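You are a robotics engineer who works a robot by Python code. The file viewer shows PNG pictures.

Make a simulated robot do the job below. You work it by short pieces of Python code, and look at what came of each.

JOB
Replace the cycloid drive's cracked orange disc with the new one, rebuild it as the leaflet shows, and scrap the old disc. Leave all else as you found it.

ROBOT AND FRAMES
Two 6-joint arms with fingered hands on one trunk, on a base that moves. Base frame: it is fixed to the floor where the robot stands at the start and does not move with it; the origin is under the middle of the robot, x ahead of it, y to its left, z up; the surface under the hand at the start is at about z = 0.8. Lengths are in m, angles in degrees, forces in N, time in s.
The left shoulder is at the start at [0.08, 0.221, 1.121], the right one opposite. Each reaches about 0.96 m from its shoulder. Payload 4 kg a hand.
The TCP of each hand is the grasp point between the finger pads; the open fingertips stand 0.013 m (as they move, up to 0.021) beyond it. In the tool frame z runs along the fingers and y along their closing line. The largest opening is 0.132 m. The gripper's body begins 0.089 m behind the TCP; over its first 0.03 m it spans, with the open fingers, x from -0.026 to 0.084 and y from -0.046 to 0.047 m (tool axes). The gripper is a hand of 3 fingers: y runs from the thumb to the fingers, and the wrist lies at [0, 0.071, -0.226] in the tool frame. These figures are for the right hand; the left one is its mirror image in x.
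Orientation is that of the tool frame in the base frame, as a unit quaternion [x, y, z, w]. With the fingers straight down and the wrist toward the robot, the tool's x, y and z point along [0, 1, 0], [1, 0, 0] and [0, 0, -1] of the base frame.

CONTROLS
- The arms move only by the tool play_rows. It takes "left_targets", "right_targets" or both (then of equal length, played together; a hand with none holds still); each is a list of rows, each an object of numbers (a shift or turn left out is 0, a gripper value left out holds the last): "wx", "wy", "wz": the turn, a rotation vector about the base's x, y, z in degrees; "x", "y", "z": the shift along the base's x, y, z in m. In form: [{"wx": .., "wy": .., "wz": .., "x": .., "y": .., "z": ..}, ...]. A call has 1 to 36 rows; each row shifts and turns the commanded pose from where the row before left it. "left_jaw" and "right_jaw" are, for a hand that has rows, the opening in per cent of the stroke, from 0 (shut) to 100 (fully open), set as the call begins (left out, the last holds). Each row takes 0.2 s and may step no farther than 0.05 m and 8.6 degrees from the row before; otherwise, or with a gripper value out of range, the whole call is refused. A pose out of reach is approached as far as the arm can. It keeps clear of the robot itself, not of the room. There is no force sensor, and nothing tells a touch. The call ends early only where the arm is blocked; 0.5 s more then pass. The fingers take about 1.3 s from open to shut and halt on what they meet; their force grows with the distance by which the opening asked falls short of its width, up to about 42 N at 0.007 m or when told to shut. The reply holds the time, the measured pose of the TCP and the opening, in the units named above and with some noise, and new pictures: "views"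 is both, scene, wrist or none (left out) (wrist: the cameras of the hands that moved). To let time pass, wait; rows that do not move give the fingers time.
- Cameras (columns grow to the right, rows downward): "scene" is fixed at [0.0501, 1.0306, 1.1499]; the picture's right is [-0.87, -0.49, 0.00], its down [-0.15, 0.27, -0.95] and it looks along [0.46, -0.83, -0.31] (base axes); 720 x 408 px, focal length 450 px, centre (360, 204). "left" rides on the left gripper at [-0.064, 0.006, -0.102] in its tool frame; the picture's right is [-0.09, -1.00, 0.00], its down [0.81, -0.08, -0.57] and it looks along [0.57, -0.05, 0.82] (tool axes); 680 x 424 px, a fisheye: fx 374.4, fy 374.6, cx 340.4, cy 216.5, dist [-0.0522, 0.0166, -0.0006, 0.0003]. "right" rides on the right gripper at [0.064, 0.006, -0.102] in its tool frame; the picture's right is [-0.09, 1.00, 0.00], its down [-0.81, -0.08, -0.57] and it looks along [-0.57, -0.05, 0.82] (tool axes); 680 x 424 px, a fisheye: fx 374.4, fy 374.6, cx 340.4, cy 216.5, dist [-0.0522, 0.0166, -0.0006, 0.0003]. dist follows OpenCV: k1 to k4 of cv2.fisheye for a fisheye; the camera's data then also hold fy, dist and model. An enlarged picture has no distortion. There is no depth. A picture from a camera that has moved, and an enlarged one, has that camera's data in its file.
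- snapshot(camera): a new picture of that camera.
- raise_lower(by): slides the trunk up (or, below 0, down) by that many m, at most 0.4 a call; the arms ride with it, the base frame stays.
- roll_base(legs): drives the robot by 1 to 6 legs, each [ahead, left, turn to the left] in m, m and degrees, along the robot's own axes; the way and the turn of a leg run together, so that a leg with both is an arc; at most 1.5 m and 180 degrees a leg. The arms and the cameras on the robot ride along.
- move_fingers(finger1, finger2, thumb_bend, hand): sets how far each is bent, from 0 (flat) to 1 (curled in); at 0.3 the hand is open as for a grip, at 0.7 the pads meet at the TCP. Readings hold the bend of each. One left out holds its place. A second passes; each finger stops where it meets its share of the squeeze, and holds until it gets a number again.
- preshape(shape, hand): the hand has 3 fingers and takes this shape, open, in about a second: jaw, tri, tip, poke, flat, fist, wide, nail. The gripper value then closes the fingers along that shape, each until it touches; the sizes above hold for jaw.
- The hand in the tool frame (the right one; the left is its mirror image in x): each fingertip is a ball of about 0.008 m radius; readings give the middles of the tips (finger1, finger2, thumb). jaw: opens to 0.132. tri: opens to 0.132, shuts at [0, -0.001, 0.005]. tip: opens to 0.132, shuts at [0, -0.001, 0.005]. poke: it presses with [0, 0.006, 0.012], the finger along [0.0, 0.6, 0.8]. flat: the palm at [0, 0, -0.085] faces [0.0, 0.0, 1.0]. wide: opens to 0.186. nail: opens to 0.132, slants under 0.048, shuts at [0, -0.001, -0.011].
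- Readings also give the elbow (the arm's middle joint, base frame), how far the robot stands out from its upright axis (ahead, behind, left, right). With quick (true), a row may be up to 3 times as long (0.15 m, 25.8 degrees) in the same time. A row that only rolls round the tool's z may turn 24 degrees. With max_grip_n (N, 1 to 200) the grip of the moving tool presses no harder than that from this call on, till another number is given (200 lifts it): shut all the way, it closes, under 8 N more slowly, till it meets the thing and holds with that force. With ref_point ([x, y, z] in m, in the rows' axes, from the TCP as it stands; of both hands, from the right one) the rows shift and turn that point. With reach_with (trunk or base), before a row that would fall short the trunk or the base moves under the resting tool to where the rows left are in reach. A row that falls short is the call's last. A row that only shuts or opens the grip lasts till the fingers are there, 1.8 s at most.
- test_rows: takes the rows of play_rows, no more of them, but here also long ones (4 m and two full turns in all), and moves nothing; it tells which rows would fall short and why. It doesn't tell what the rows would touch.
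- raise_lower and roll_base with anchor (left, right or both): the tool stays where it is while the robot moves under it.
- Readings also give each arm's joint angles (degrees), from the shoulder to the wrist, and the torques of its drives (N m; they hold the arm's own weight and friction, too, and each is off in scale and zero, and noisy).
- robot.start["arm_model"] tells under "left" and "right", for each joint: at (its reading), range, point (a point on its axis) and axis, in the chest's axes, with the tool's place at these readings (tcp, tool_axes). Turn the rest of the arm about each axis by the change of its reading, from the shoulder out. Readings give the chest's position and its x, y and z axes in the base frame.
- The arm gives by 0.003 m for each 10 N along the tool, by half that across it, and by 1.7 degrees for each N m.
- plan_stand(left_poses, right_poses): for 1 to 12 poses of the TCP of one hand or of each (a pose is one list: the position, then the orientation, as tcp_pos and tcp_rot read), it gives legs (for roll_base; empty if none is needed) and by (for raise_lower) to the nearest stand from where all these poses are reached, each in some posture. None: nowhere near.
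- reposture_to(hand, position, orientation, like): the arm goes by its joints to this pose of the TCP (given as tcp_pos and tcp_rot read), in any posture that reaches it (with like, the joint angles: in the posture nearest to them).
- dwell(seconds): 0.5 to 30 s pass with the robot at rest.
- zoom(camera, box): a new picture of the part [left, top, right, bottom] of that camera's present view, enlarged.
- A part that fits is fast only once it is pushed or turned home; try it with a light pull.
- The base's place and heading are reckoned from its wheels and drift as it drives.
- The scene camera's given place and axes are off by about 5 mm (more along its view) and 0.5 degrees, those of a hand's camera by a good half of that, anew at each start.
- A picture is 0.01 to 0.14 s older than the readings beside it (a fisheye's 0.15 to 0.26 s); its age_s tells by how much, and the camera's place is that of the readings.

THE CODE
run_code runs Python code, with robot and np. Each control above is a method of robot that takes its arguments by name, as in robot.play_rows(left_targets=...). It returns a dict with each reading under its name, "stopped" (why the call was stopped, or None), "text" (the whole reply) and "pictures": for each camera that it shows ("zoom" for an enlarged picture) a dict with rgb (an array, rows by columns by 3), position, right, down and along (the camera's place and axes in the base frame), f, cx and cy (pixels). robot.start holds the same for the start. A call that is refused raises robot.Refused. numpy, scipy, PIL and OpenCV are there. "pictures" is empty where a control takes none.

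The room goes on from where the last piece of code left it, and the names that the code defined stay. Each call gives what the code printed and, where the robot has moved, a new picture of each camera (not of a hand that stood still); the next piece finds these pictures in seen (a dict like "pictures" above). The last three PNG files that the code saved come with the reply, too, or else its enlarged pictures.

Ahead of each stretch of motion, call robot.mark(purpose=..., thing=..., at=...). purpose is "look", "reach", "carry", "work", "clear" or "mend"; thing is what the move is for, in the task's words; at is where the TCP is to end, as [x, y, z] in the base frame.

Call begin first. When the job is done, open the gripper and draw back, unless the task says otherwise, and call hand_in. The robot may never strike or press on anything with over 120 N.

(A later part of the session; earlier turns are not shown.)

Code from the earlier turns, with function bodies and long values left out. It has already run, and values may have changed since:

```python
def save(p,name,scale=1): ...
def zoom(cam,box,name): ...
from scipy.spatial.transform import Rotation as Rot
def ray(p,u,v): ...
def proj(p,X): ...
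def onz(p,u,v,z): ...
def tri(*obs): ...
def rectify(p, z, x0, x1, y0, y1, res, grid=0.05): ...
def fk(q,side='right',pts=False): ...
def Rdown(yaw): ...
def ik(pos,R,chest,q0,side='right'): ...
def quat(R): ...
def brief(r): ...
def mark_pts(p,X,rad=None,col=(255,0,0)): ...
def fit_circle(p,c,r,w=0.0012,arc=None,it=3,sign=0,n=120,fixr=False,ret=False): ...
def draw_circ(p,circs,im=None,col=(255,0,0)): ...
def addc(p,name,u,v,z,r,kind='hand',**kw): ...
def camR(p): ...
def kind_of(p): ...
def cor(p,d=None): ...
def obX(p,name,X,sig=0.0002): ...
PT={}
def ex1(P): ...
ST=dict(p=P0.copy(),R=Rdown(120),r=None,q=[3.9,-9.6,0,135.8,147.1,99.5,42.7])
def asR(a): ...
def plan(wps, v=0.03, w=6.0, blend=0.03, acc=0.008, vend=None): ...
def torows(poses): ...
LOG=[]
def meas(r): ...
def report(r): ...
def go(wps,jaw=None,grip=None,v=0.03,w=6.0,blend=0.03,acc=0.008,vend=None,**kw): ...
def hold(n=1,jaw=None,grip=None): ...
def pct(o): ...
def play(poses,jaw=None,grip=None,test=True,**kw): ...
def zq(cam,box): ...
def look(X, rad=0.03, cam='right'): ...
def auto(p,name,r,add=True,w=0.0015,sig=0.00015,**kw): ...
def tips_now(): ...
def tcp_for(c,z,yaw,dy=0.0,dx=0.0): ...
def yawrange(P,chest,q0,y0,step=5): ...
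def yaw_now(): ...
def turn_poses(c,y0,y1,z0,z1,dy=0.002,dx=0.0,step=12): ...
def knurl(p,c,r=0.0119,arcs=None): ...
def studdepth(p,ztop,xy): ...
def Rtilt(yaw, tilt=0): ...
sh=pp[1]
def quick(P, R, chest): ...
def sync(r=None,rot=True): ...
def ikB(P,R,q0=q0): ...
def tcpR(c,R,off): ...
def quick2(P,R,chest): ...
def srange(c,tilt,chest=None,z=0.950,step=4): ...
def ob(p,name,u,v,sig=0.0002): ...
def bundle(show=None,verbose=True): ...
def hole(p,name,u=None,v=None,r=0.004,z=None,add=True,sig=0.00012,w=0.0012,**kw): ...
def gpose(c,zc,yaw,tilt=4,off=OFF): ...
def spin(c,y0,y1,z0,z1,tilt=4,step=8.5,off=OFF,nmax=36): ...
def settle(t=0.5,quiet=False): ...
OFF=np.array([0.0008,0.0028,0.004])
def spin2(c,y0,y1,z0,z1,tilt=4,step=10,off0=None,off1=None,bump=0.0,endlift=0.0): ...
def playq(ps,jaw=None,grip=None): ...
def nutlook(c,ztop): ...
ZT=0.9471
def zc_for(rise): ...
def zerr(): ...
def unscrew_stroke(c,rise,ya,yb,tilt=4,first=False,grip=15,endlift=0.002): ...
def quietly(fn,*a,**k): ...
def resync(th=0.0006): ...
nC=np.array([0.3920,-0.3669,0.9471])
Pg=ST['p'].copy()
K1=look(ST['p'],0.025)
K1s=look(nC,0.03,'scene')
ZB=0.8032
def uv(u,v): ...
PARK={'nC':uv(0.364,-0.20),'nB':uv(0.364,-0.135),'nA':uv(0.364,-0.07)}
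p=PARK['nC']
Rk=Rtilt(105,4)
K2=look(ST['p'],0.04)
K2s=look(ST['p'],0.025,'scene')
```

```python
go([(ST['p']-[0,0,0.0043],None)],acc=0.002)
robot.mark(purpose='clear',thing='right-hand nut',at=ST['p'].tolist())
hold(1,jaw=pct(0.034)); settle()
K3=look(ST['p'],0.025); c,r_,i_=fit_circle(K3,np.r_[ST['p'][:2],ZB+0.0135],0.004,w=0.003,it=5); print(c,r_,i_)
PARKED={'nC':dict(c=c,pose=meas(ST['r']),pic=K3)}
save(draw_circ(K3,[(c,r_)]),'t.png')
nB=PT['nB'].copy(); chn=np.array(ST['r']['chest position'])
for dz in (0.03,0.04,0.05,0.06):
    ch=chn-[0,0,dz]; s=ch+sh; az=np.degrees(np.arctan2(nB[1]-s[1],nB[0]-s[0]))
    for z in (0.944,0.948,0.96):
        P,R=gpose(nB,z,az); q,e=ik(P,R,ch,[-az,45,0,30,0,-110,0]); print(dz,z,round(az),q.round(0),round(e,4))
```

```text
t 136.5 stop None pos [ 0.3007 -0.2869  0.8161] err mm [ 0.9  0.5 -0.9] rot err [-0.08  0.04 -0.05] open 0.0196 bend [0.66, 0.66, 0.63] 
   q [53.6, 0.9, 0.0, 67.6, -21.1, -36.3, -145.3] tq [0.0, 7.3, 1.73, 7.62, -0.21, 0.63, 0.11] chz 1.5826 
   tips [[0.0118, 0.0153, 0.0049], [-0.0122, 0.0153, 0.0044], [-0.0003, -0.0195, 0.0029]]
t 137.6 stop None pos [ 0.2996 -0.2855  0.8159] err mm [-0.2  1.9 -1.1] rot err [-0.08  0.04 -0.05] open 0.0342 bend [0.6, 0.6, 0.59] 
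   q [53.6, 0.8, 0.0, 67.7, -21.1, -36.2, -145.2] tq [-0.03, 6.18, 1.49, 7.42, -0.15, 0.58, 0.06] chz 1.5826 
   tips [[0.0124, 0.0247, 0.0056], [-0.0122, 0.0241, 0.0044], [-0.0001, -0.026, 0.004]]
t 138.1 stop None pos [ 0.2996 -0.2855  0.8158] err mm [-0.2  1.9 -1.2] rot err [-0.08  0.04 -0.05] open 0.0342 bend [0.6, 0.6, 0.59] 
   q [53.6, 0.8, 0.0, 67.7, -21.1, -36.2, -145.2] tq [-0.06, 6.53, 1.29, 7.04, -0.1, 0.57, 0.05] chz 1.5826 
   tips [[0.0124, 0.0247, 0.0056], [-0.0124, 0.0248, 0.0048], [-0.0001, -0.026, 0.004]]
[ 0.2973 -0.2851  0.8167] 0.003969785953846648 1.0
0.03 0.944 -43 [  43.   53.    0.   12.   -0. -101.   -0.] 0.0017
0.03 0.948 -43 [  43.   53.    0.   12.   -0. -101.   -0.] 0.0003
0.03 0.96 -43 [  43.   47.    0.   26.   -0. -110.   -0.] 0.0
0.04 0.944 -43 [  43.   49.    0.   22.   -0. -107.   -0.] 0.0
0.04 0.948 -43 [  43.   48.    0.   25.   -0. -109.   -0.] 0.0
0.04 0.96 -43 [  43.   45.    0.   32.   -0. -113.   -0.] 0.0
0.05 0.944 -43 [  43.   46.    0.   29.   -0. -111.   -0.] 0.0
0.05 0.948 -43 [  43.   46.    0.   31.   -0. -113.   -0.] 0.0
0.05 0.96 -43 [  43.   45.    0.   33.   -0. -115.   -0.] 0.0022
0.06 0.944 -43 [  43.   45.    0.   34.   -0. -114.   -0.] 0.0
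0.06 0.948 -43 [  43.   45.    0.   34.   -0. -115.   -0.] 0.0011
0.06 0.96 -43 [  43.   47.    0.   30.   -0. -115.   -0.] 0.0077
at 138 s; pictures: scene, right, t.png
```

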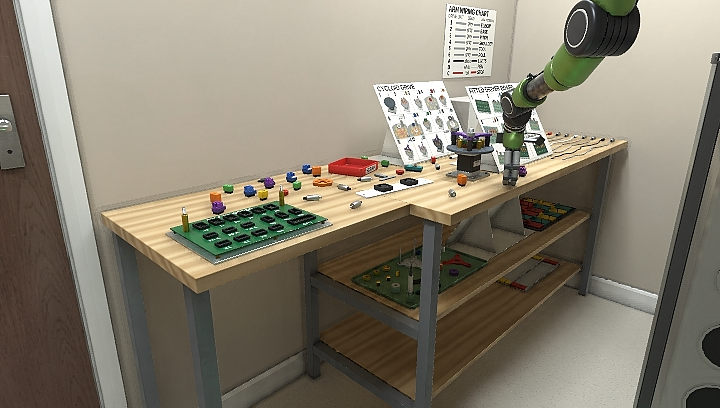

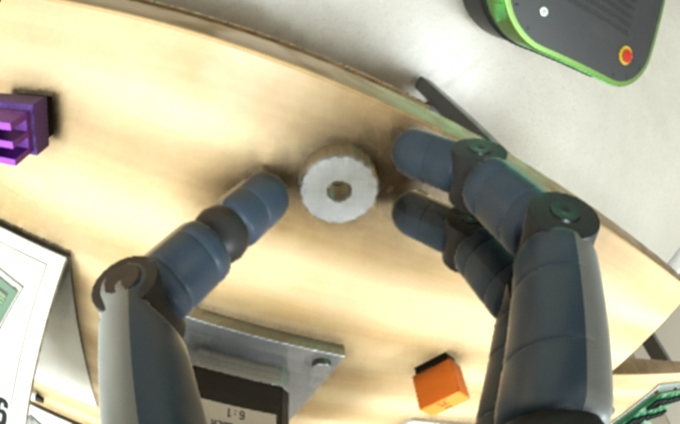

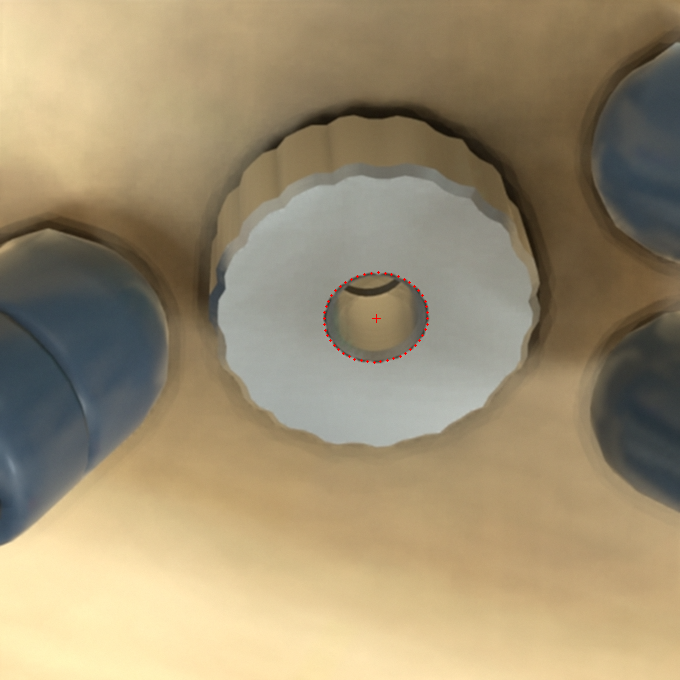

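```python
obX(K3,'pC',c,0.00012); PT['pC']=c.copy()
nB=np.array([0.4905,-0.3404,0.9471])
robot.mark(purpose='reach',thing='far nut',at=[nB[0],nB[1],0.948])
P=ST['p'].copy()
go([(P+[0,0,0.03],None),([0.31,-0.29,0.99],Rtilt(85,4)),(gpose(nB,1.012,15))],v=0.035,w=7,acc=0.008,blend=0.05)
r=robot.raise_lower(by=-0.043); ST['p']=ST['p']-[0,0,0.043]; report(r); settle()
M1=look(nB,0.03); c=hole(M1,'nB',w=0.002)
M2=look([0.3925,-0.3666,0.94],0.03); save(np.hstack([draw_circ(M1,[c]),M2['rgb']]),'t.png')
print(srange(nB,4,z=0.948))
```

```text
t 142.4 stop None pos [ 0.4887 -0.3402  1.0153] err mm [-0.1  0.7 -0.6] rot err [ 0.04 -0.    0.05] open 0.0344 bend [0.6, 0.6, 0.59] 
   q [38.8, 36.3, 0.0, 50.6, -29.8, -107.4, -57.8] tq [-0.52, 17.75, 1.45, 7.02, -0.4, -0.14, 0.13] chz 1.5829 
   tips [[0.0124, 0.0247, 0.0056], [-0.0124, 0.0248, 0.0048], [-0.0001, -0.026, 0.004]]
t 143.7 stop None pos [ 0.4886 -0.3402  0.9715] err mm [-0.2  0.7 -1.4] rot err [ 0.04 -0.    0.05] open 0.0344 bend [0.6, 0.6, 0.59] 
   q [38.8, 36.3, 0.0, 50.6, -29.8, -107.4, -57.8] tq [-0.19, 17.88, 1.61, 7.33, -0.24, 0.04, 0.1] chz 1.5404 
   tips [[0.0124, 0.0247, 0.0056], [-0.0124, 0.0248, 0.0048], [-0.0001, -0.026, 0.004]]
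t 144.2 stop None pos [ 0.4887 -0.3399  0.9716] err mm [-0.1  1.  -1.3] rot err [ 0.04 -0.    0.05] open 0.0344 bend [0.6, 0.6, 0.59] 
   q [38.8, 36.3, 0.0, 50.5, -29.8, -107.4, -57.8] tq [0.31, 16.82, 1.59, 7.52, -0.37, -0.1, 0.04] chz 1.54 
   tips [[0.0124, 0.0247, 0.0056], [-0.0124, 0.0248, 0.0048], [-0.0001, -0.026, 0.004]]
nB [ 0.4907 -0.3405  0.947 ] d [-0.04 -0.27  0.  ] r 4.07 inl 1.0
az -43 mid [  44.   48.    0.   23.   -0. -108.   -0.] 0.0
[(-211, array([ 45.,  21.,   0.,  72.,   9., -57., 164.])), (125, array([  42.,   21.,    0.,   72.,   -9.,  -57., -164.]))]
at 144 s; pictures: scene, right, left, t.png
```

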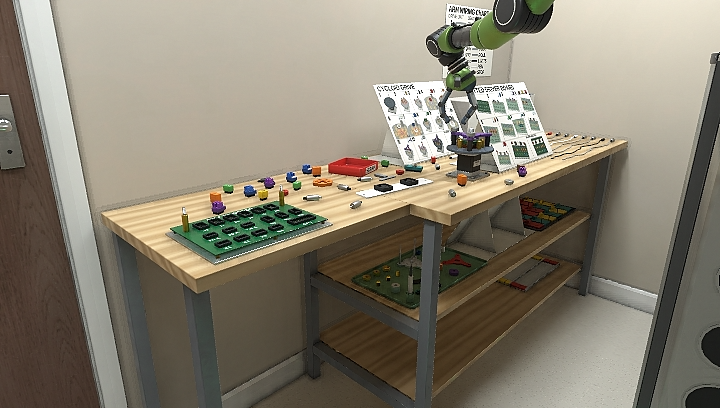

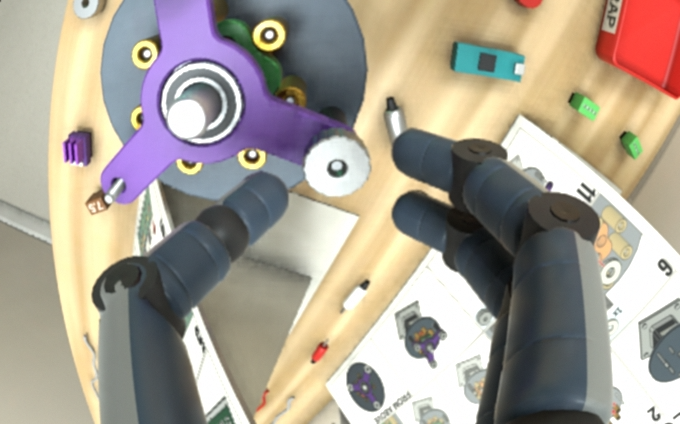

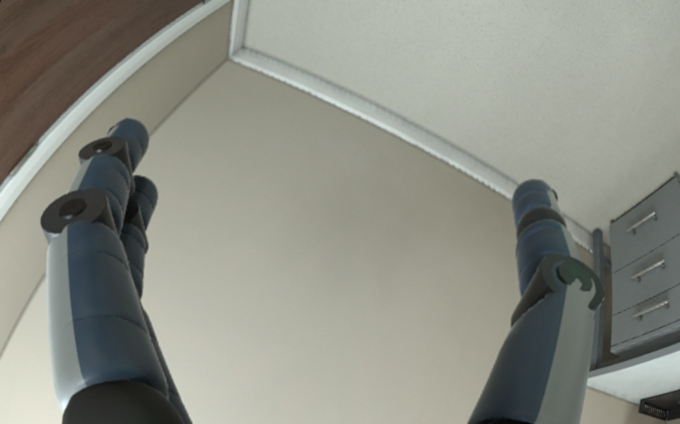

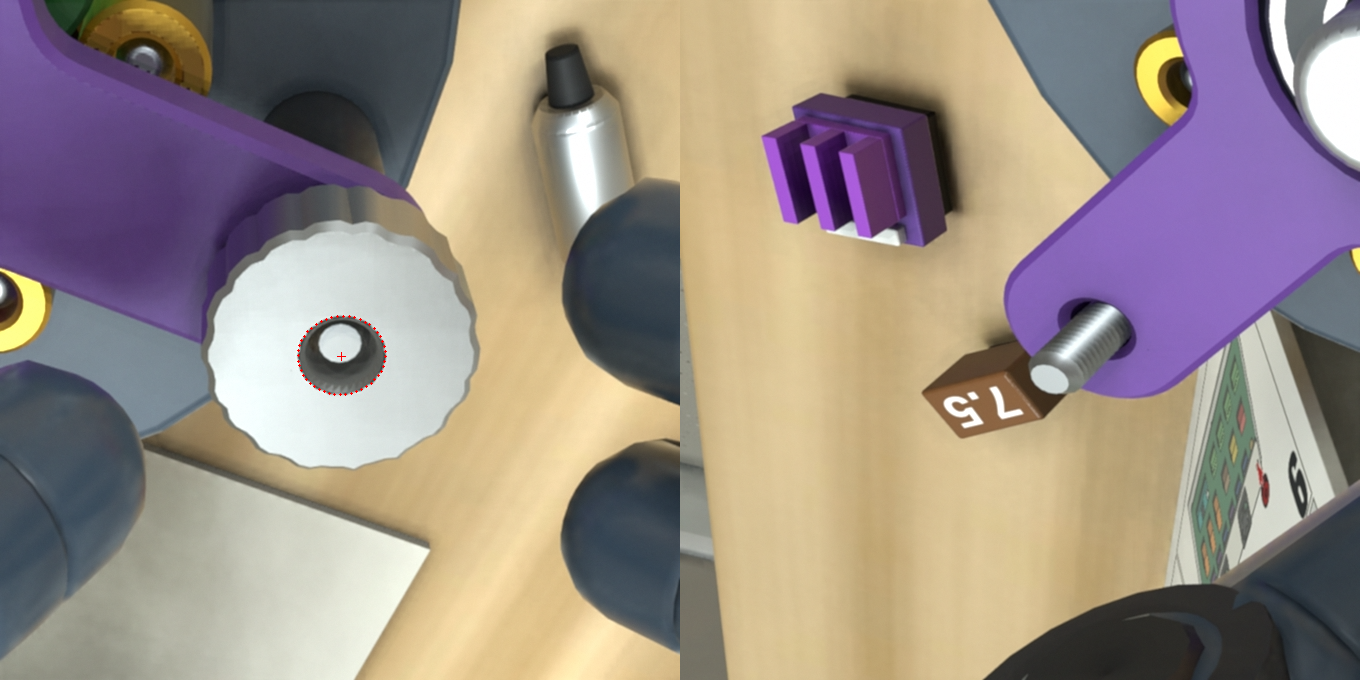

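```python
N1=zq('right',[335,355,400,420]); N2=zq('right',[390,295,460,375]); save(np.hstack([N1['rgb'],N2['rgb']]),'l.png')
PT['stC']=np.array([0.3925,-0.3666,0.9445]); hole(M2,'stC',369,379,r=0.002,w=0.0006)
M3=look(PT['sh']-[0,0,0.02],0.05); hole(M3,'sh',r=0.007); save(M3,'m3.png')
nB=np.array([0.4906,-0.3404,0.9471])
resync(0.0011)
z0=(ST['p']+ST['R']@OFF)[2]
ps=spin2(nB,15,-207,0,0,step=14)
n=len(ps); zs=[z0+(0.9445-z0)*min(1,(i+1)/(0.45*n)) for i in range(n)]
ps=[(P+[0,0,z],R) for (P,R),z in zip(ps,zs)]
playq(ps); settle()
M4=look(nB,0.02); c=hole(M4,'nB',w=0.002); print(studdepth(M4,nB[2],c[0])); save(draw_circ(M4,[c]),'t.png')
```

```text
stC [ 0.3912 -0.3672  0.9445] d [-1.29 -0.57  0.  ] r 2.03 inl 1.0
sh [ 0.4334 -0.3248  0.9507] d [-0.58  0.27  0.  ] r 7.09 inl 0.7
t 148.4 stop None pos [ 0.493  -0.3401  0.9483] err mm [-0.7  1.   0. ] rot err [-0.2  -0.28 -0.17] open 0.0344 bend [0.6, 0.6, 0.59] 
   q [44.7, 21.0, 0.0, 71.4, 12.3, -57.8, 159.0] tq [-0.51, 14.53, 1.52, 8.28, 0.1, 0.71, 0.13] chz 1.5397 
   tips [[0.0124, 0.0247, 0.0056], [-0.0124, 0.0248, 0.0048], [-0.0001, -0.026, 0.004]]
t 148.9 stop None pos [ 0.493  -0.3399  0.9487] err mm [-0.7  1.2  0.4] rot err [-0.26 -0.19 -0.16] open 0.0344 bend [0.6, 0.6, 0.59] 
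   q [44.7, 20.9, 0.0, 71.6, 12.3, -57.9, 159.0] tq [-0.35, 13.55, 1.33, 8.42, 0.05, 0.55, 0.11] chz 1.5397 
   tips [[0.0124, 0.0247, 0.0056], [-0.0124, 0.0248, 0.0048], [-0.0001, -0.026, 0.004]]
nB [ 0.4915 -0.3408  0.947 ] d [ 0.81 -0.54  0.  ] r 4.06 inl 1.0
(array([ 0.4915, -0.3408,  0.9471]), np.float64(0.004061084599603747), np.float64(0.0026159392223135125), np.float64(0.002009526580343092), 1.0)
at 149 s; pictures: scene, right, l.png, m3.png, t.png
```

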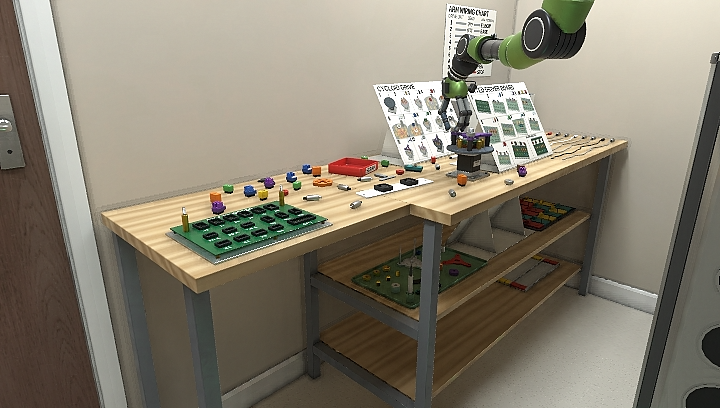

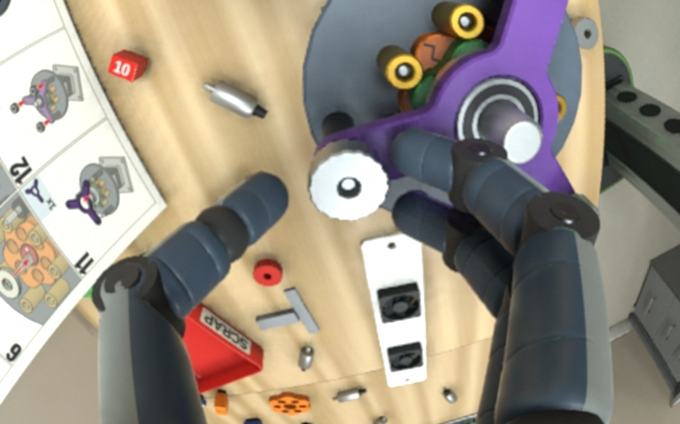

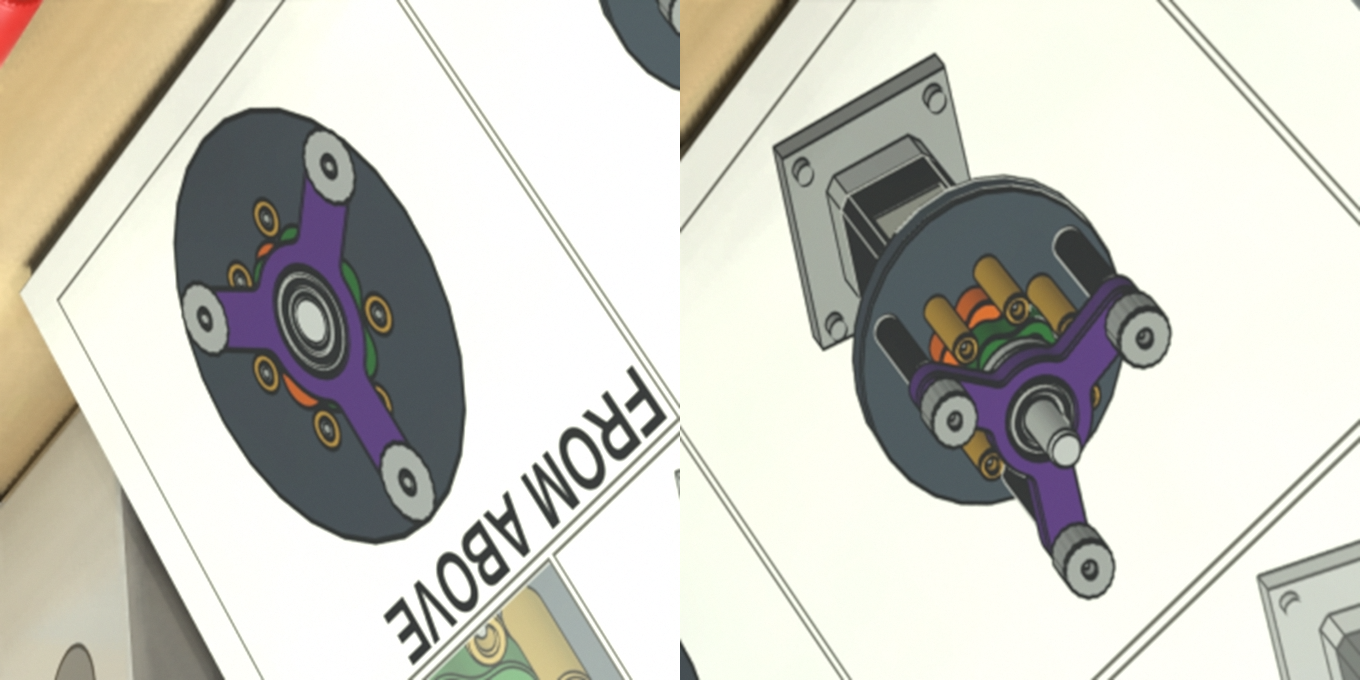

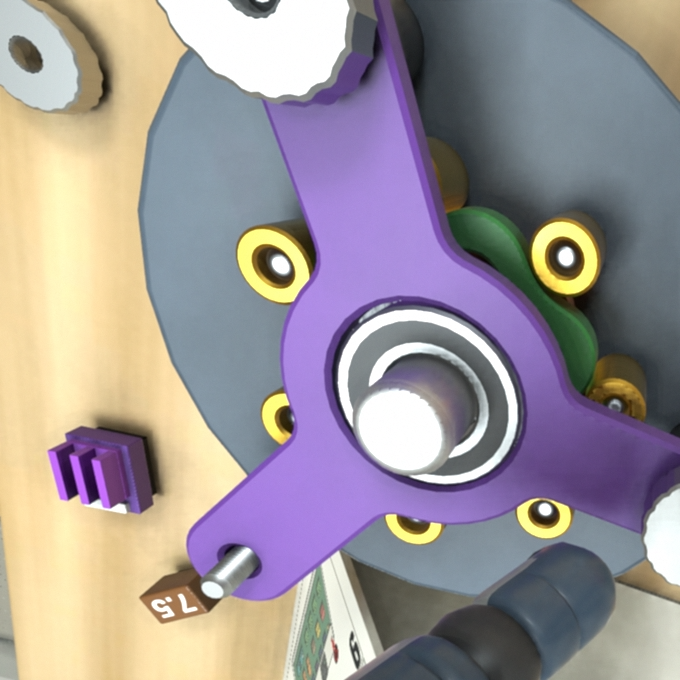

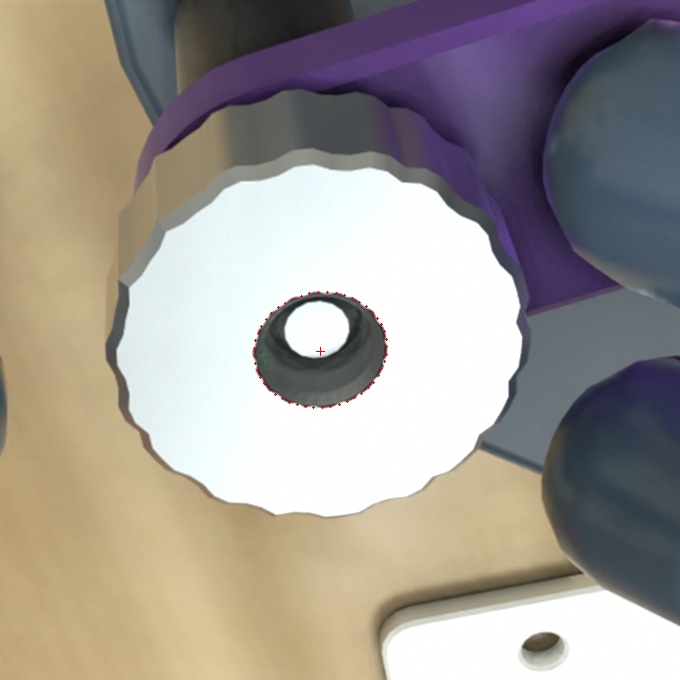

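```python
def zsync(th=0.0005):
    e=(meas(ST['r'])[0]-ST['p'])[2]
    if abs(e)>th: ST['p']=ST['p']+[0,0,e*0.8]
def zc_for(rise): return max(0.9442,ZT+rise-0.004)
def unscrew_stroke(c,rise,ya,yb,tilt=4,first=False,grip=10):
    if not first:
        hold(1,jaw=pct(0.034)); zsync()
        playq(spin2(c,yb,ya,zc_for(rise),zc_for(rise),tilt=tilt,step=17)); zsync()
    hold(1,jaw=0,grip=grip)
    d=min(abs(yb-ya)/360*0.001,0.004-rise); z0=zc_for(rise)
    playq(spin2(c,ya,yb,z0,z0+d,tilt=tilt))
    print('>>> rise now %.1f'%((rise+d)*1e3),'err',((meas(ST['r'])[0]-ST['p'])*1e3).round(1),ST['r']['right_bend'])
    return rise+d
nB=np.array([0.4910,-0.3405,0.9471])
robot.mark(purpose='work',thing='far nut: unscrew',at=[nB[0],nB[1],0.951])
rise=0; ims=[]
rise=quietly(unscrew_stroke,nB,rise,-207,120,first=True,grip=20); settle(quiet=True)
ims.append(look([nB[0],nB[1],ZT+rise],0.02)['rgb'])
rise=quietly(unscrew_stroke,nB,rise,-207,120); settle(quiet=True)
ims.append(look([nB[0],nB[1],ZT+rise],0.02)['rgb'])
save(np.hstack(ims),'t.png'); save(look(nB,0.03,'scene'),'t2.png')
```

```text
>>> rise now 0.9 err [ 1.1  1.4 -0.1] [0.64, 0.68, 0.65]
t 158.4 stop None pos [ 0.4943 -0.3414  0.9488] err mm [ 1.1  1.4 -0.1] rot err [-0.11  0.09 -0.09] open 0.0175 bend [0.64, 0.68, 0.65] 
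   q [41.4, 21.3, 0.0, 71.3, -12.6, -58.4, -158.2] tq [1.66, 13.21, 1.3, 8.94, -0.61, -0.11, -0.27] chz 1.5397 
   tips [[0.0119, 0.0177, 0.0052], [-0.0113, 0.0105, 0.0038], [-0.0004, -0.015, 0.003]]
>>> rise now 1.8 err [-0.2  0.2 -0.6] [0.64, 0.66, 0.65]
t 175.2 stop None pos [ 0.493  -0.3426  0.9483] err mm [-0.2  0.2 -0.6] rot err [-0.05 -0.13 -0.32] open 0.017 bend [0.64, 0.66, 0.65] 
   q [41.4, 21.2, 0.0, 71.2, -12.7, -58.2, -157.9] tq [1.24, 11.49, 1.42, 7.1, -0.38, -0.32, -0.2] chz 1.5395 
   tips [[0.0123, 0.0188, 0.0046], [-0.0115, 0.0152, 0.0051], [-0.0003, -0.0166, 0.0047]]
at 176 s; pictures: scene, right, t.png, t2.png
```

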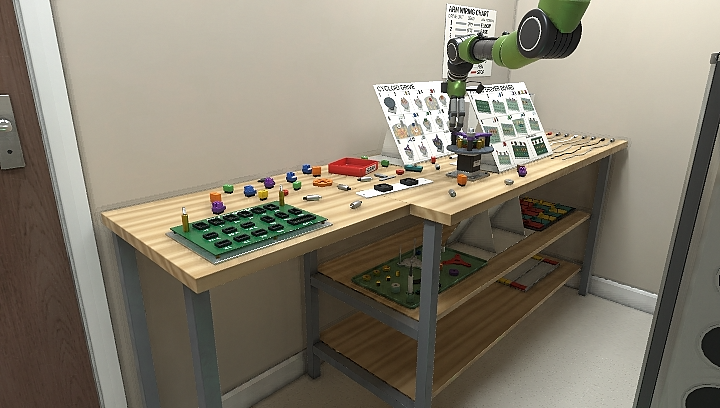

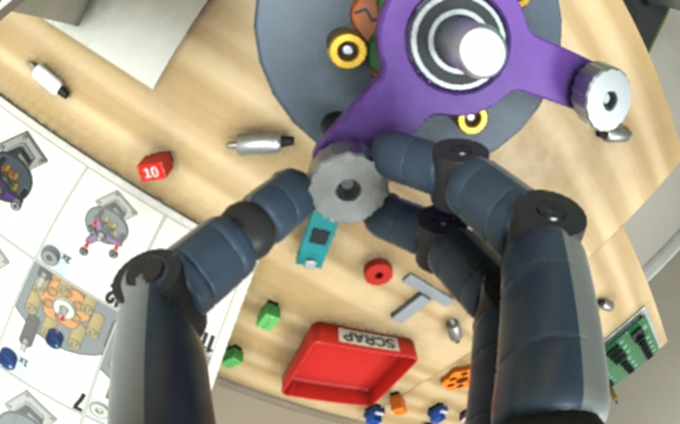

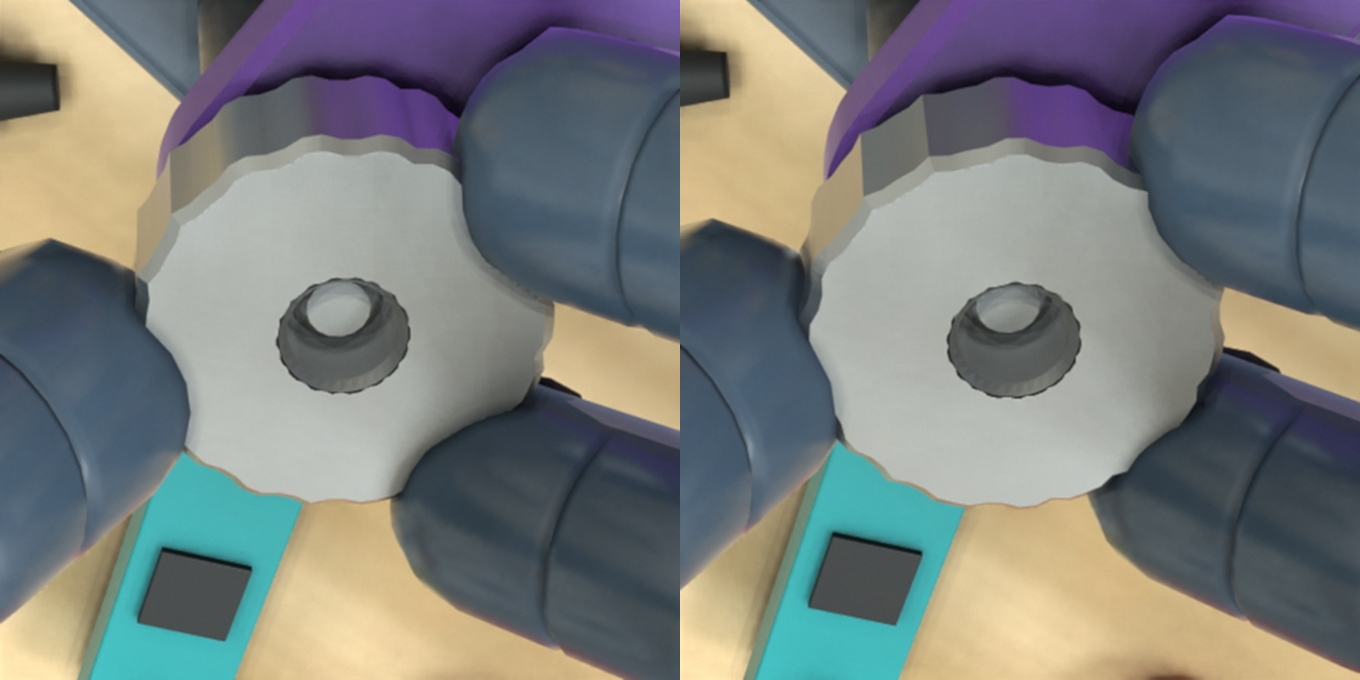

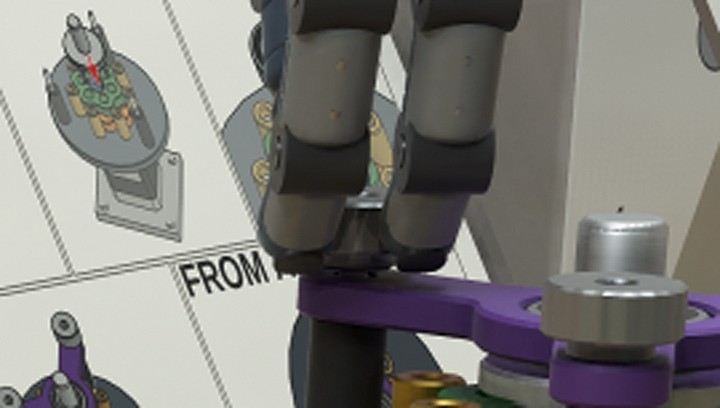

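```python
for i in range(3): rise=quietly(unscrew_stroke,nB,rise,-207,120)
settle(quiet=True); O1=look([nB[0],nB[1],ZT+rise],0.02); zg=meas(ST['r'])[0][2]; print('tcp z at grip',zg)
robot.mark(purpose='carry',thing='far nut',at=[*PARK['nB'],0.816])
go([(ST['p']+[0,0,0.004],None)],v=0.002,acc=0.002); settle()
O2=look([nB[0],nB[1],ZT+rise+0.004],0.02)
save(np.hstack([O1['rgb'],O2['rgb']]),'t.png'); save(look(nB,0.02,'scene'),'t2.png')
```

```text
>>> rise now 2.7 err [-0.8  1.2 -0.4] [0.65, 0.68, 0.65]
t 191.3 stop None pos [ 0.4924 -0.3416  0.9492] err mm [-0.8  1.2 -0.4] rot err [-0.08  0.44  0.17] open 0.014 bend [0.65, 0.68, 0.65] 
   q [41.3, 21.4, 0.0, 70.9, -12.9, -58.4, -158.2] tq [-0.86, 12.36, 1.59, 7.45, 0.42, -0.02, 0.12] chz 1.5394 
   tips [[0.0122, 0.0161, 0.0049], [-0.0119, 0.0109, 0.0054], [-0.0004, -0.0152, 0.0037]]
>>> rise now 3.6 err [1.2 1.5 0.1] [0.64, 0.68, 0.64]
t 206.3 stop None pos [ 0.4944 -0.3413  0.9506] err mm [1.2 1.5 0.1] rot err [-0.56 -0.02 -0.31] open 0.0166 bend [0.64, 0.68, 0.64] 
   q [41.2, 21.0, 0.0, 71.8, -13.0, -58.4, -157.7] tq [0.93, 11.38, 1.42, 7.22, -0.51, -0.58, -0.28] chz 1.5388 
   tips [[0.0126, 0.018, 0.0054], [-0.0117, 0.0107, 0.0045], [0.0001, -0.0166, 0.0048]]
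>>> rise now 4.0 err [ 2.9  2.7 -0.5] [0.64, 0.7, 0.64]
t 221.3 stop None pos [ 0.4961 -0.3401  0.9504] err mm [ 2.9  2.7 -0.5] rot err [-0.11 -0.37 -0.43] open 0.0146 bend [0.64, 0.7, 0.64] 
   q [41.2, 21.0, 0.0, 71.9, -12.9, -58.6, -157.6] tq [1.84, 13.66, 1.47, 7.62, -0.81, 0.39, -0.27] chz 1.54 
   tips [[0.0121, 0.0181, 0.0054], [-0.0119, 0.0079, 0.0045], [0.0008, -0.017, 0.004]]
tcp z at grip 0.9504
t 222.9 stop None pos [ 0.4944 -0.3414  0.9537] err mm [ 1.2  1.4 -1.2] rot err [-0.11 -0.37 -0.43] open 0.0147 bend [0.64, 0.7, 0.65] 
   q [41.2, 20.9, 0.0, 72.5, -12.7, -59.1, -157.8] tq [1.75, 13.67, 1.49, 8.72, -0.68, 0.26, -0.24] chz 1.54 
   tips [[0.0121, 0.0181, 0.0054], [-0.0118, 0.0086, 0.0052], [0.0008, -0.017, 0.004]]
t 223.4 stop None pos [ 0.4944 -0.3415  0.9538] err mm [ 1.2  1.3 -1.1] rot err [-0.08 -0.48 -0.44] open 0.0145 bend [0.64, 0.7, 0.65] 
   q [41.2, 20.9, 0.0, 72.5, -12.7, -59.1, -157.8] tq [1.27, 13.63, 1.57, 8.69, -0.74, 0.2, -0.24] chz 1.54 
   tips [[0.0121, 0.0181, 0.0054], [-0.0123, 0.0092, 0.0054], [0.0008, -0.017, 0.004]]
at 223 s; pictures: scene, right, t.png, t2.png
```

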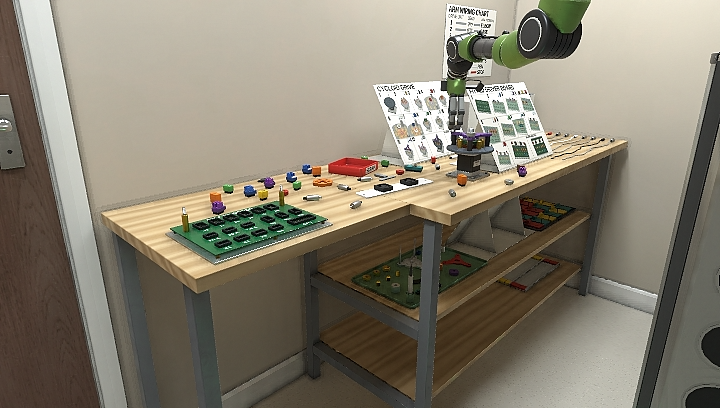

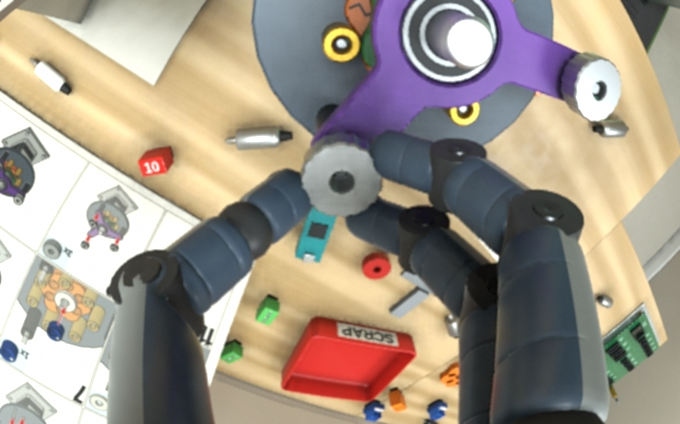

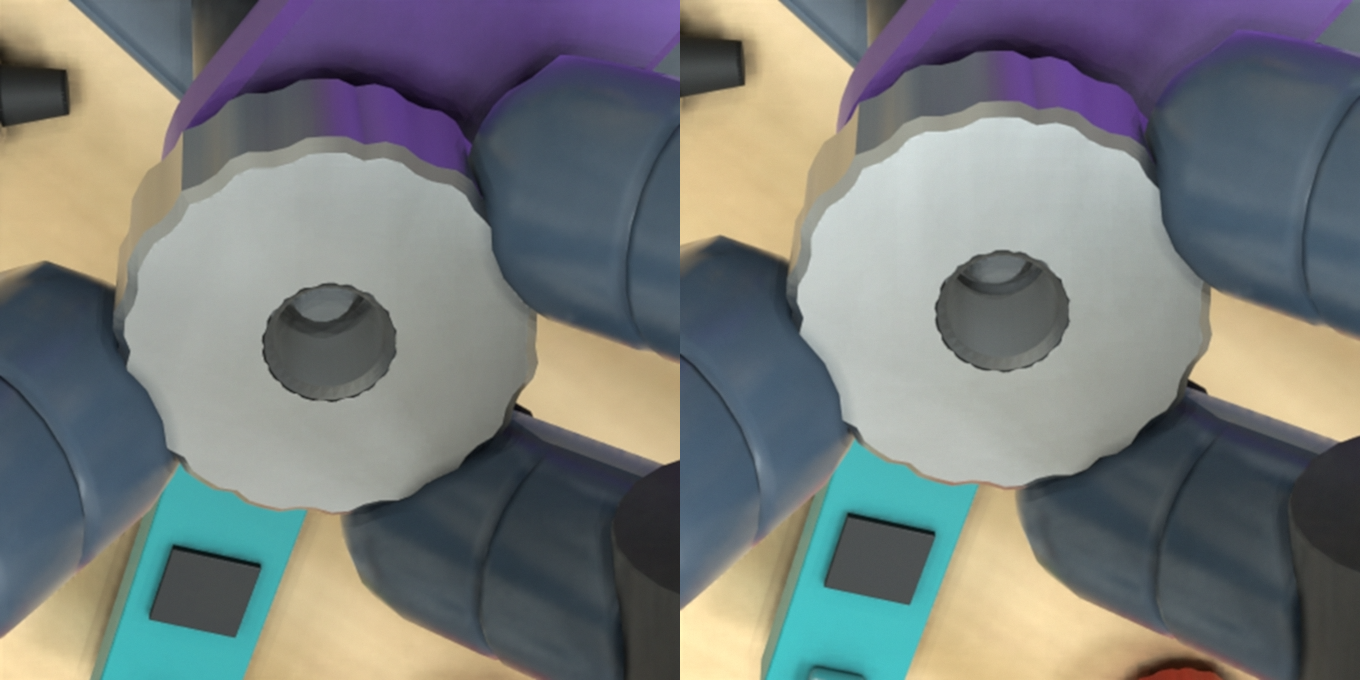

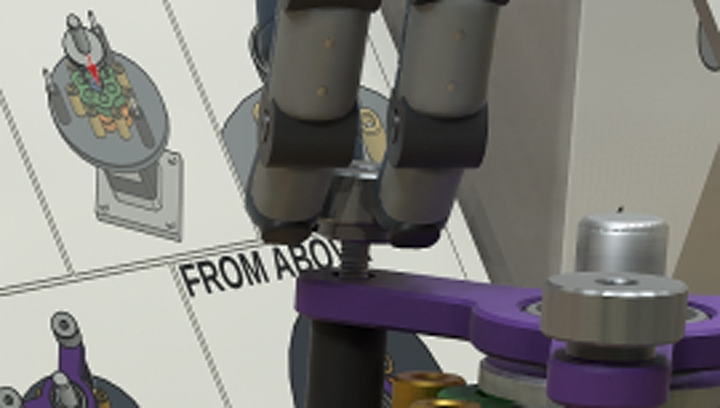

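```python
robot.mark(purpose='mend',thing='far nut: centre the grip',at=[nB[0],nB[1],0.951])
go([(ST['p']-[0,0,0.0035],None)],v=0.002,acc=0.002)
hold(1,jaw=pct(0.032)); settle()
O3=look([nB[0],nB[1],ZT+0.004],0.02); c,r_,i_=fit_circle(O3,[nB[0],nB[1],ZT+0.004],0.004,w=0.0025,it=5); P,R=meas(ST['r']); print(c,r_,'in tool',R.T@(c-P))
save(O3,'t.png')
```

```text
t 224.4 stop None pos [ 0.4951 -0.341   0.9522] err mm [1.9 1.8 0.8] rot err [-0.08 -0.48 -0.44] open 0.0148 bend [0.64, 0.7, 0.65] 
   q [41.2, 21.0, 0.0, 71.9, -12.7, -58.6, -157.7] tq [1.7, 12.68, 1.72, 7.63, -0.9, 0.18, -0.31] chz 1.54 
   tips [[0.0121, 0.0181, 0.0054], [-0.0123, 0.0092, 0.0054], [0.0008, -0.017, 0.004]]
t 225.6 stop None pos [ 0.4938 -0.3401  0.9509] err mm [ 0.6  2.7 -0.5] rot err [ 0.   -0.34 -0.58] open 0.0335 bend [0.6, 0.6, 0.6] 
   q [41.3, 21.0, 0.0, 71.8, -12.9, -58.6, -157.6] tq [0.25, 14.25, 1.76, 8.1, -0.15, 0.63, 0.11] chz 1.5401 
   tips [[0.0121, 0.0237, 0.0043], [-0.0116, 0.0247, 0.0052], [-0.0002, -0.0253, 0.0041]]
t 226.1 stop None pos [ 0.4939 -0.3399  0.951 ] err mm [ 0.7  2.9 -0.4] rot err [ 0.   -0.34 -0.58] open 0.0332 bend [0.6, 0.6, 0.6] 
   q [41.2, 20.9, 0.0, 71.9, -12.9, -58.6, -157.6] tq [-0.29, 13.65, 1.14, 7.79, -0.12, 0.59, 0.09] chz 1.5401 
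   tips [[0.0121, 0.0237, 0.0043], [-0.0116, 0.0247, 0.0052], [-0.0002, -0.0253, 0.0041]]
[ 0.4903 -0.3427  0.9511] 0.0040515993005495726 in tool [ 0.0045 -0.0007 -0.0002]
at 226 s; pictures: scene, right, t.png
```

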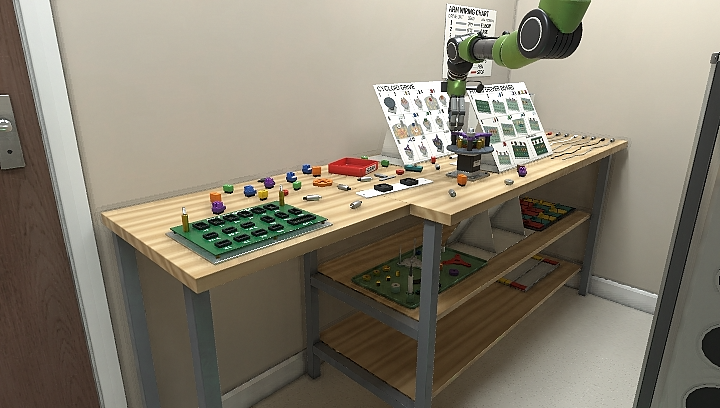

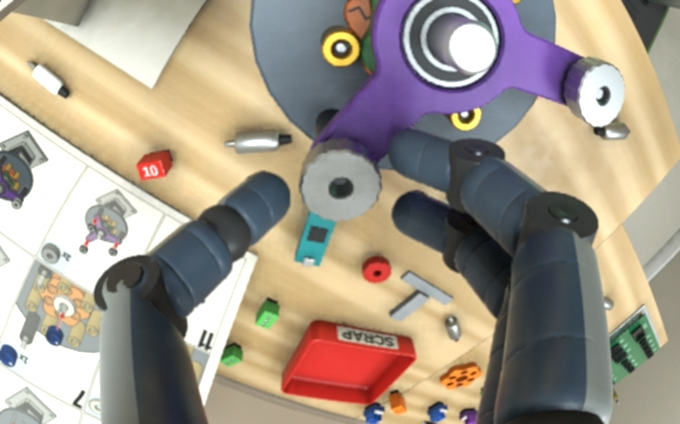

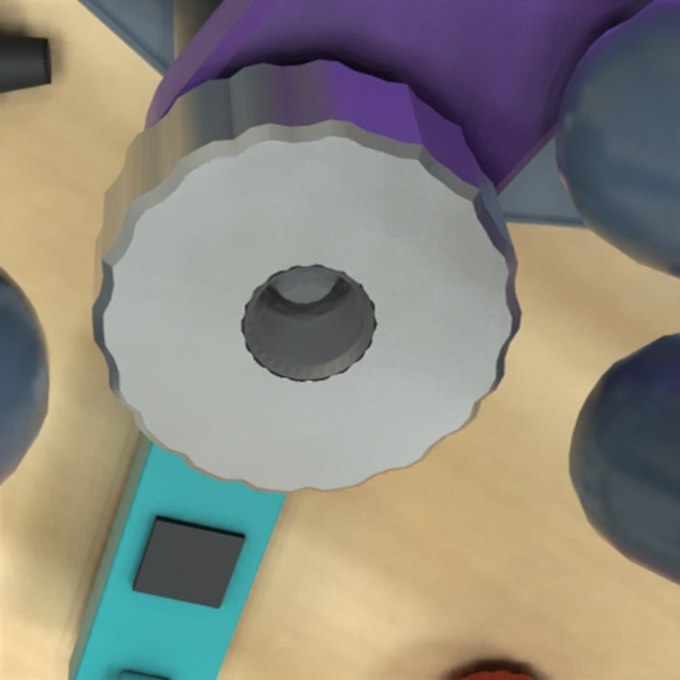

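```python
def fullsync():
    P,R=meas(ST['r']); ST['p']=P.copy()
fullsync()
d=R@np.array([0.0033,-0.0027,0]); d[2]=0.0003
go([(ST['p']+d,None)],acc=0.002); hold(1,jaw=0,grip=8); zg=meas(ST['r'])[0][2]
robot.mark(purpose='carry',thing='far nut',at=[*PARK['nB'],0.816])
go([(ST['p']+[0,0,0.018],None)],v=0.005,acc=0.002); settle()
O4=look(ST['p'],0.025); save(O4,'t.png'); save(look(nB,0.03,'scene'),'t2.png')
```

```text
t 227.2 stop None pos [ 0.4921 -0.3455  0.9512] err mm [-0.3 -1.6 -0.1] rot err [ 0.   -0.34 -0.58] open 0.0332 bend [0.6, 0.6, 0.6] 
   q [41.7, 21.2, 0.0, 71.5, -12.6, -58.4, -158.1] tq [0.54, 14.65, 1.48, 7.97, -0.09, 0.72, 0.03] chz 1.5401 
   tips [[0.0121, 0.0237, 0.0043], [-0.0116, 0.0247, 0.0052], [-0.0002, -0.0253, 0.0041]]
t 228.8 stop None pos [ 0.4916 -0.3451  0.9508] err mm [-0.8 -1.2 -0.5] rot err [ 0.   -0.34 -0.58] open 0.0195 bend [0.64, 0.64, 0.64] 
   q [41.7, 21.2, 0.0, 71.4, -12.6, -58.4, -158.1] tq [-0.19, 15.8, 1.66, 8.74, -0.13, 0.98, 0.14] chz 1.5401 
   tips [[0.0109, 0.0167, 0.0061], [-0.011, 0.0183, 0.0052], [0.0001, -0.017, 0.0037]]
t 230.3 stop None pos [ 0.4917 -0.3444  0.9691] err mm [-0.7 -0.5 -0.2] rot err [-0.11 -0.37 -0.57] open 0.0193 bend [0.65, 0.65, 0.64] 
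   q [41.7, 21.0, 0.0, 74.8, -12.2, -61.5, -158.9] tq [-0.6, 13.89, 1.38, 8.69, -0.18, 0.57, 0.1] chz 1.5401 
   tips [[0.0109, 0.0167, 0.0061], [-0.0118, 0.0173, 0.0051], [0.0001, -0.017, 0.0037]]
t 230.8 stop None pos [ 0.4917 -0.3442  0.9691] err mm [-0.7 -0.3 -0.2] rot err [ 0.   -0.34 -0.58] open 0.0193 bend [0.65, 0.65, 0.64] 
   q [41.7, 21.0, 0.0, 74.8, -12.2, -61.5, -158.8] tq [0.17, 14.84, 1.46, 8.43, -0.1, 0.66, 0.08] chz 1.5401 
   tips [[0.0109, 0.0167, 0.0061], [-0.0118, 0.0173, 0.0051], [0.0001, -0.017, 0.0037]]
at 231 s; pictures: scene, right, t.png, t2.png
```

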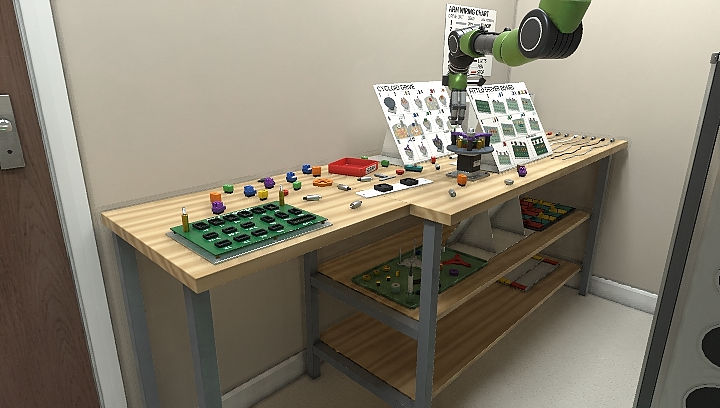

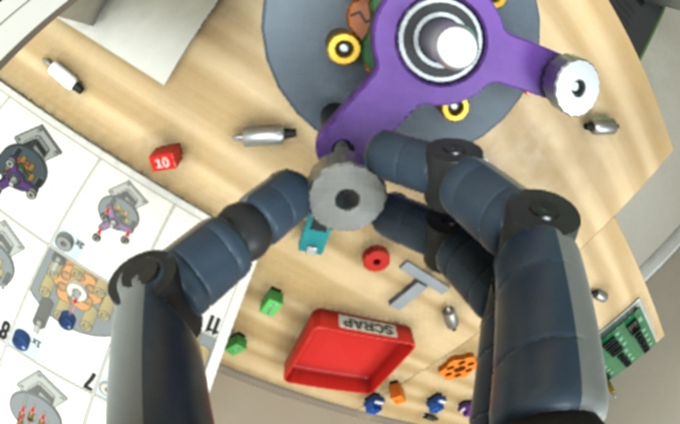

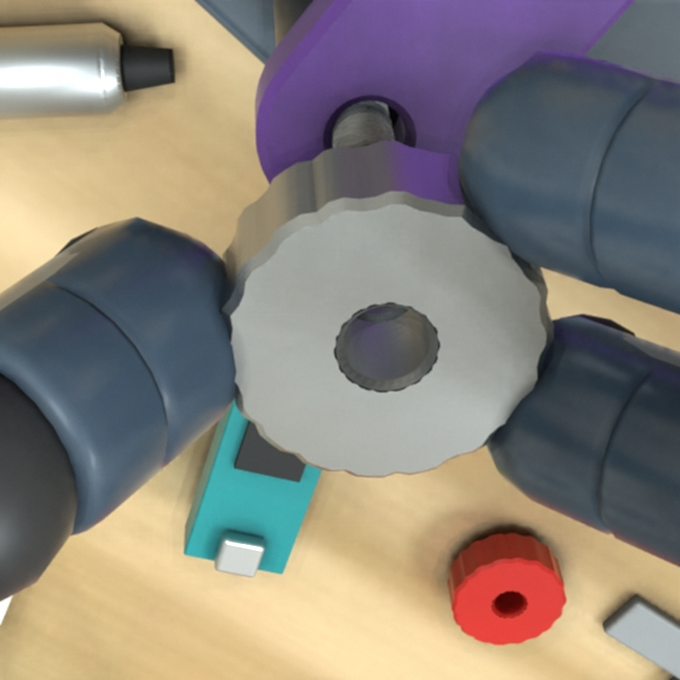

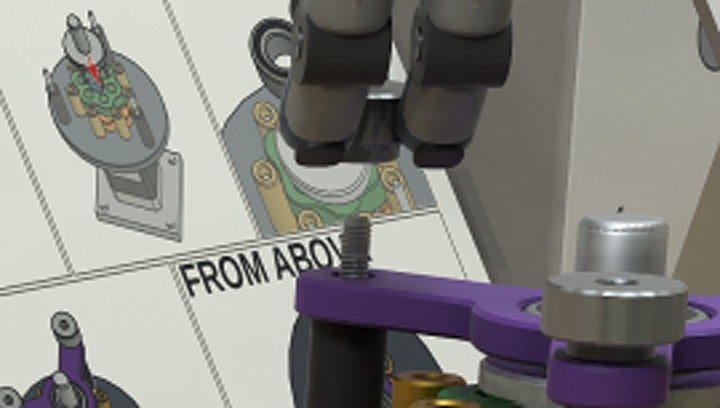

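```python
p=PARK['nB']; Rk=Rtilt(108,4)
go([([0.47,-0.33,0.985],None),([p[0]+0.003,p[1],0.975],Rk),([p[0],p[1],0.8162],Rk)],v=0.035,acc=0.008,vend=0.003,blend=0.04)
robot.mark(purpose='clear',thing='far nut',at=ST['p'].tolist())
hold(1,jaw=pct(0.034)); settle()
K3=look(ST['p'],0.025); c,r_,i_=fit_circle(K3,np.r_[ST['p'][:2],0.8155],0.004,w=0.003,it=5); print(c,r_,i_)
PARKED['nB']=dict(c=c,pose=meas(ST['r']),pic=K3)
K4=look(PT['pC'],0.02); print(fit_circle(K4,np.r_[PT['pC'][:2],0.8155],0.004,w=0.003,it=5))
save(np.hstack([draw_circ(K3,[(c,r_)]),K4['rgb']]),'t.png')
nA=PT['nA'].copy(); chn=np.array(ST['r']['chest position'])
for dxy in ([0,0.04],[0,0.06],[0,0.08],[-0.04,0.04],[-0.06,0]):
    ch=np.r_[chn[:2]+dxy,1.586]; s=ch+sh; az=np.degrees(np.arctan2(nA[1]-s[1],nA[0]-s[0]))
    for z in (0.944,0.948):
        P,R=gpose(nA,z,az); q,e=ik(P,R,ch,[-az,45,0,30,0,-110,0]); print(dxy,z,round(az),q.round(0),round(e,4))
```

```text
t 235.0 stop None pos [ 0.3169 -0.225   0.8167] err mm [ 0.3 -0.4  0.5] rot err [ 0.16  0.09 -0.15] open 0.0194 bend [0.65, 0.65, 0.64] 
   q [45.0, -7.7, 0.0, 84.5, -21.5, -46.0, -142.3] tq [-0.02, 4.76, 1.48, 7.39, -0.23, 0.69, 0.11] chz 1.5395 
   tips [[0.0109, 0.0167, 0.0061], [-0.0118, 0.0173, 0.0051], [0.0001, -0.017, 0.0037]]
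t 236.6 stop None pos [ 0.3167 -0.2249  0.8169] err mm [ 0.1 -0.3  0.7] rot err [ 0.16  0.09 -0.15] open 0.034 bend [0.6, 0.6, 0.59] 
   q [45.0, -7.7, 0.0, 84.5, -21.5, -46.0, -142.3] tq [0.27, 4.38, 1.37, 7.88, -0.16, 0.56, 0.1] chz 1.5395 
   tips [[0.0114, 0.0248, 0.0063], [-0.0122, 0.0245, 0.0048], [0.0006, -0.0265, 0.0046]]
t 237.1 stop None pos [ 0.3168 -0.2249  0.8169] err mm [ 0.2 -0.3  0.7] rot err [ 0.16  0.09 -0.15] open 0.0339 bend [0.6, 0.6, 0.59] 
   q [45.0, -7.7, 0.0, 84.5, -21.5, -46.0, -142.3] tq [0.09, 4.31, 1.49, 7.66, -0.19, 0.53, 0.11] chz 1.5395 
   tips [[0.0114, 0.0248, 0.0063], [-0.0122, 0.0245, 0.0048], [0.0006, -0.0265, 0.0046]]
[ 0.3142 -0.2213  0.8155] 0.004006739802779479 1.0
(array([ 0.297 , -0.2846,  0.8155]), np.float64(0.0039779395880285475), 1.0)
[0, 0.04] 0.944 -46 [  46.   29.    0.   50.   -0. -115.   -0.] 0.0018
[0, 0.04] 0.948 -46 [  46.   30.    0.   50.   -0. -115.   -0.] 0.0051
[0, 0.06] 0.944 -48 [  48.   33.    0.   44.   -0. -113.   -0.] 0.0
[0, 0.06] 0.948 -48 [  48.   32.    0.   45.   -0. -114.   -0.] 0.0
[0, 0.08] 0.944 -49 [  49.   37.    0.   36.   -0. -109.   -0.] 0.0
[0, 0.08] 0.948 -49 [  49.   37.    0.   38.   -0. -111.   -0.] 0.0
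[-0.04, 0.04] 0.944 -43 [  43.   37.    0.   37.   -0. -110.   -0.] 0.0
[-0.04, 0.04] 0.948 -43 [  43.   36.    0.   38.   -0. -111.   -0.] 0.0
[-0.06, 0] 0.944 -38 [  38.   34.    0.   43.   -0. -112.   -0.] 0.0
[-0.06, 0] 0.948 -38 [  38.   33.    0.   44.   -0. -113.   -0.] 0.0
at 237 s; pictures: scene, right, t.png
```

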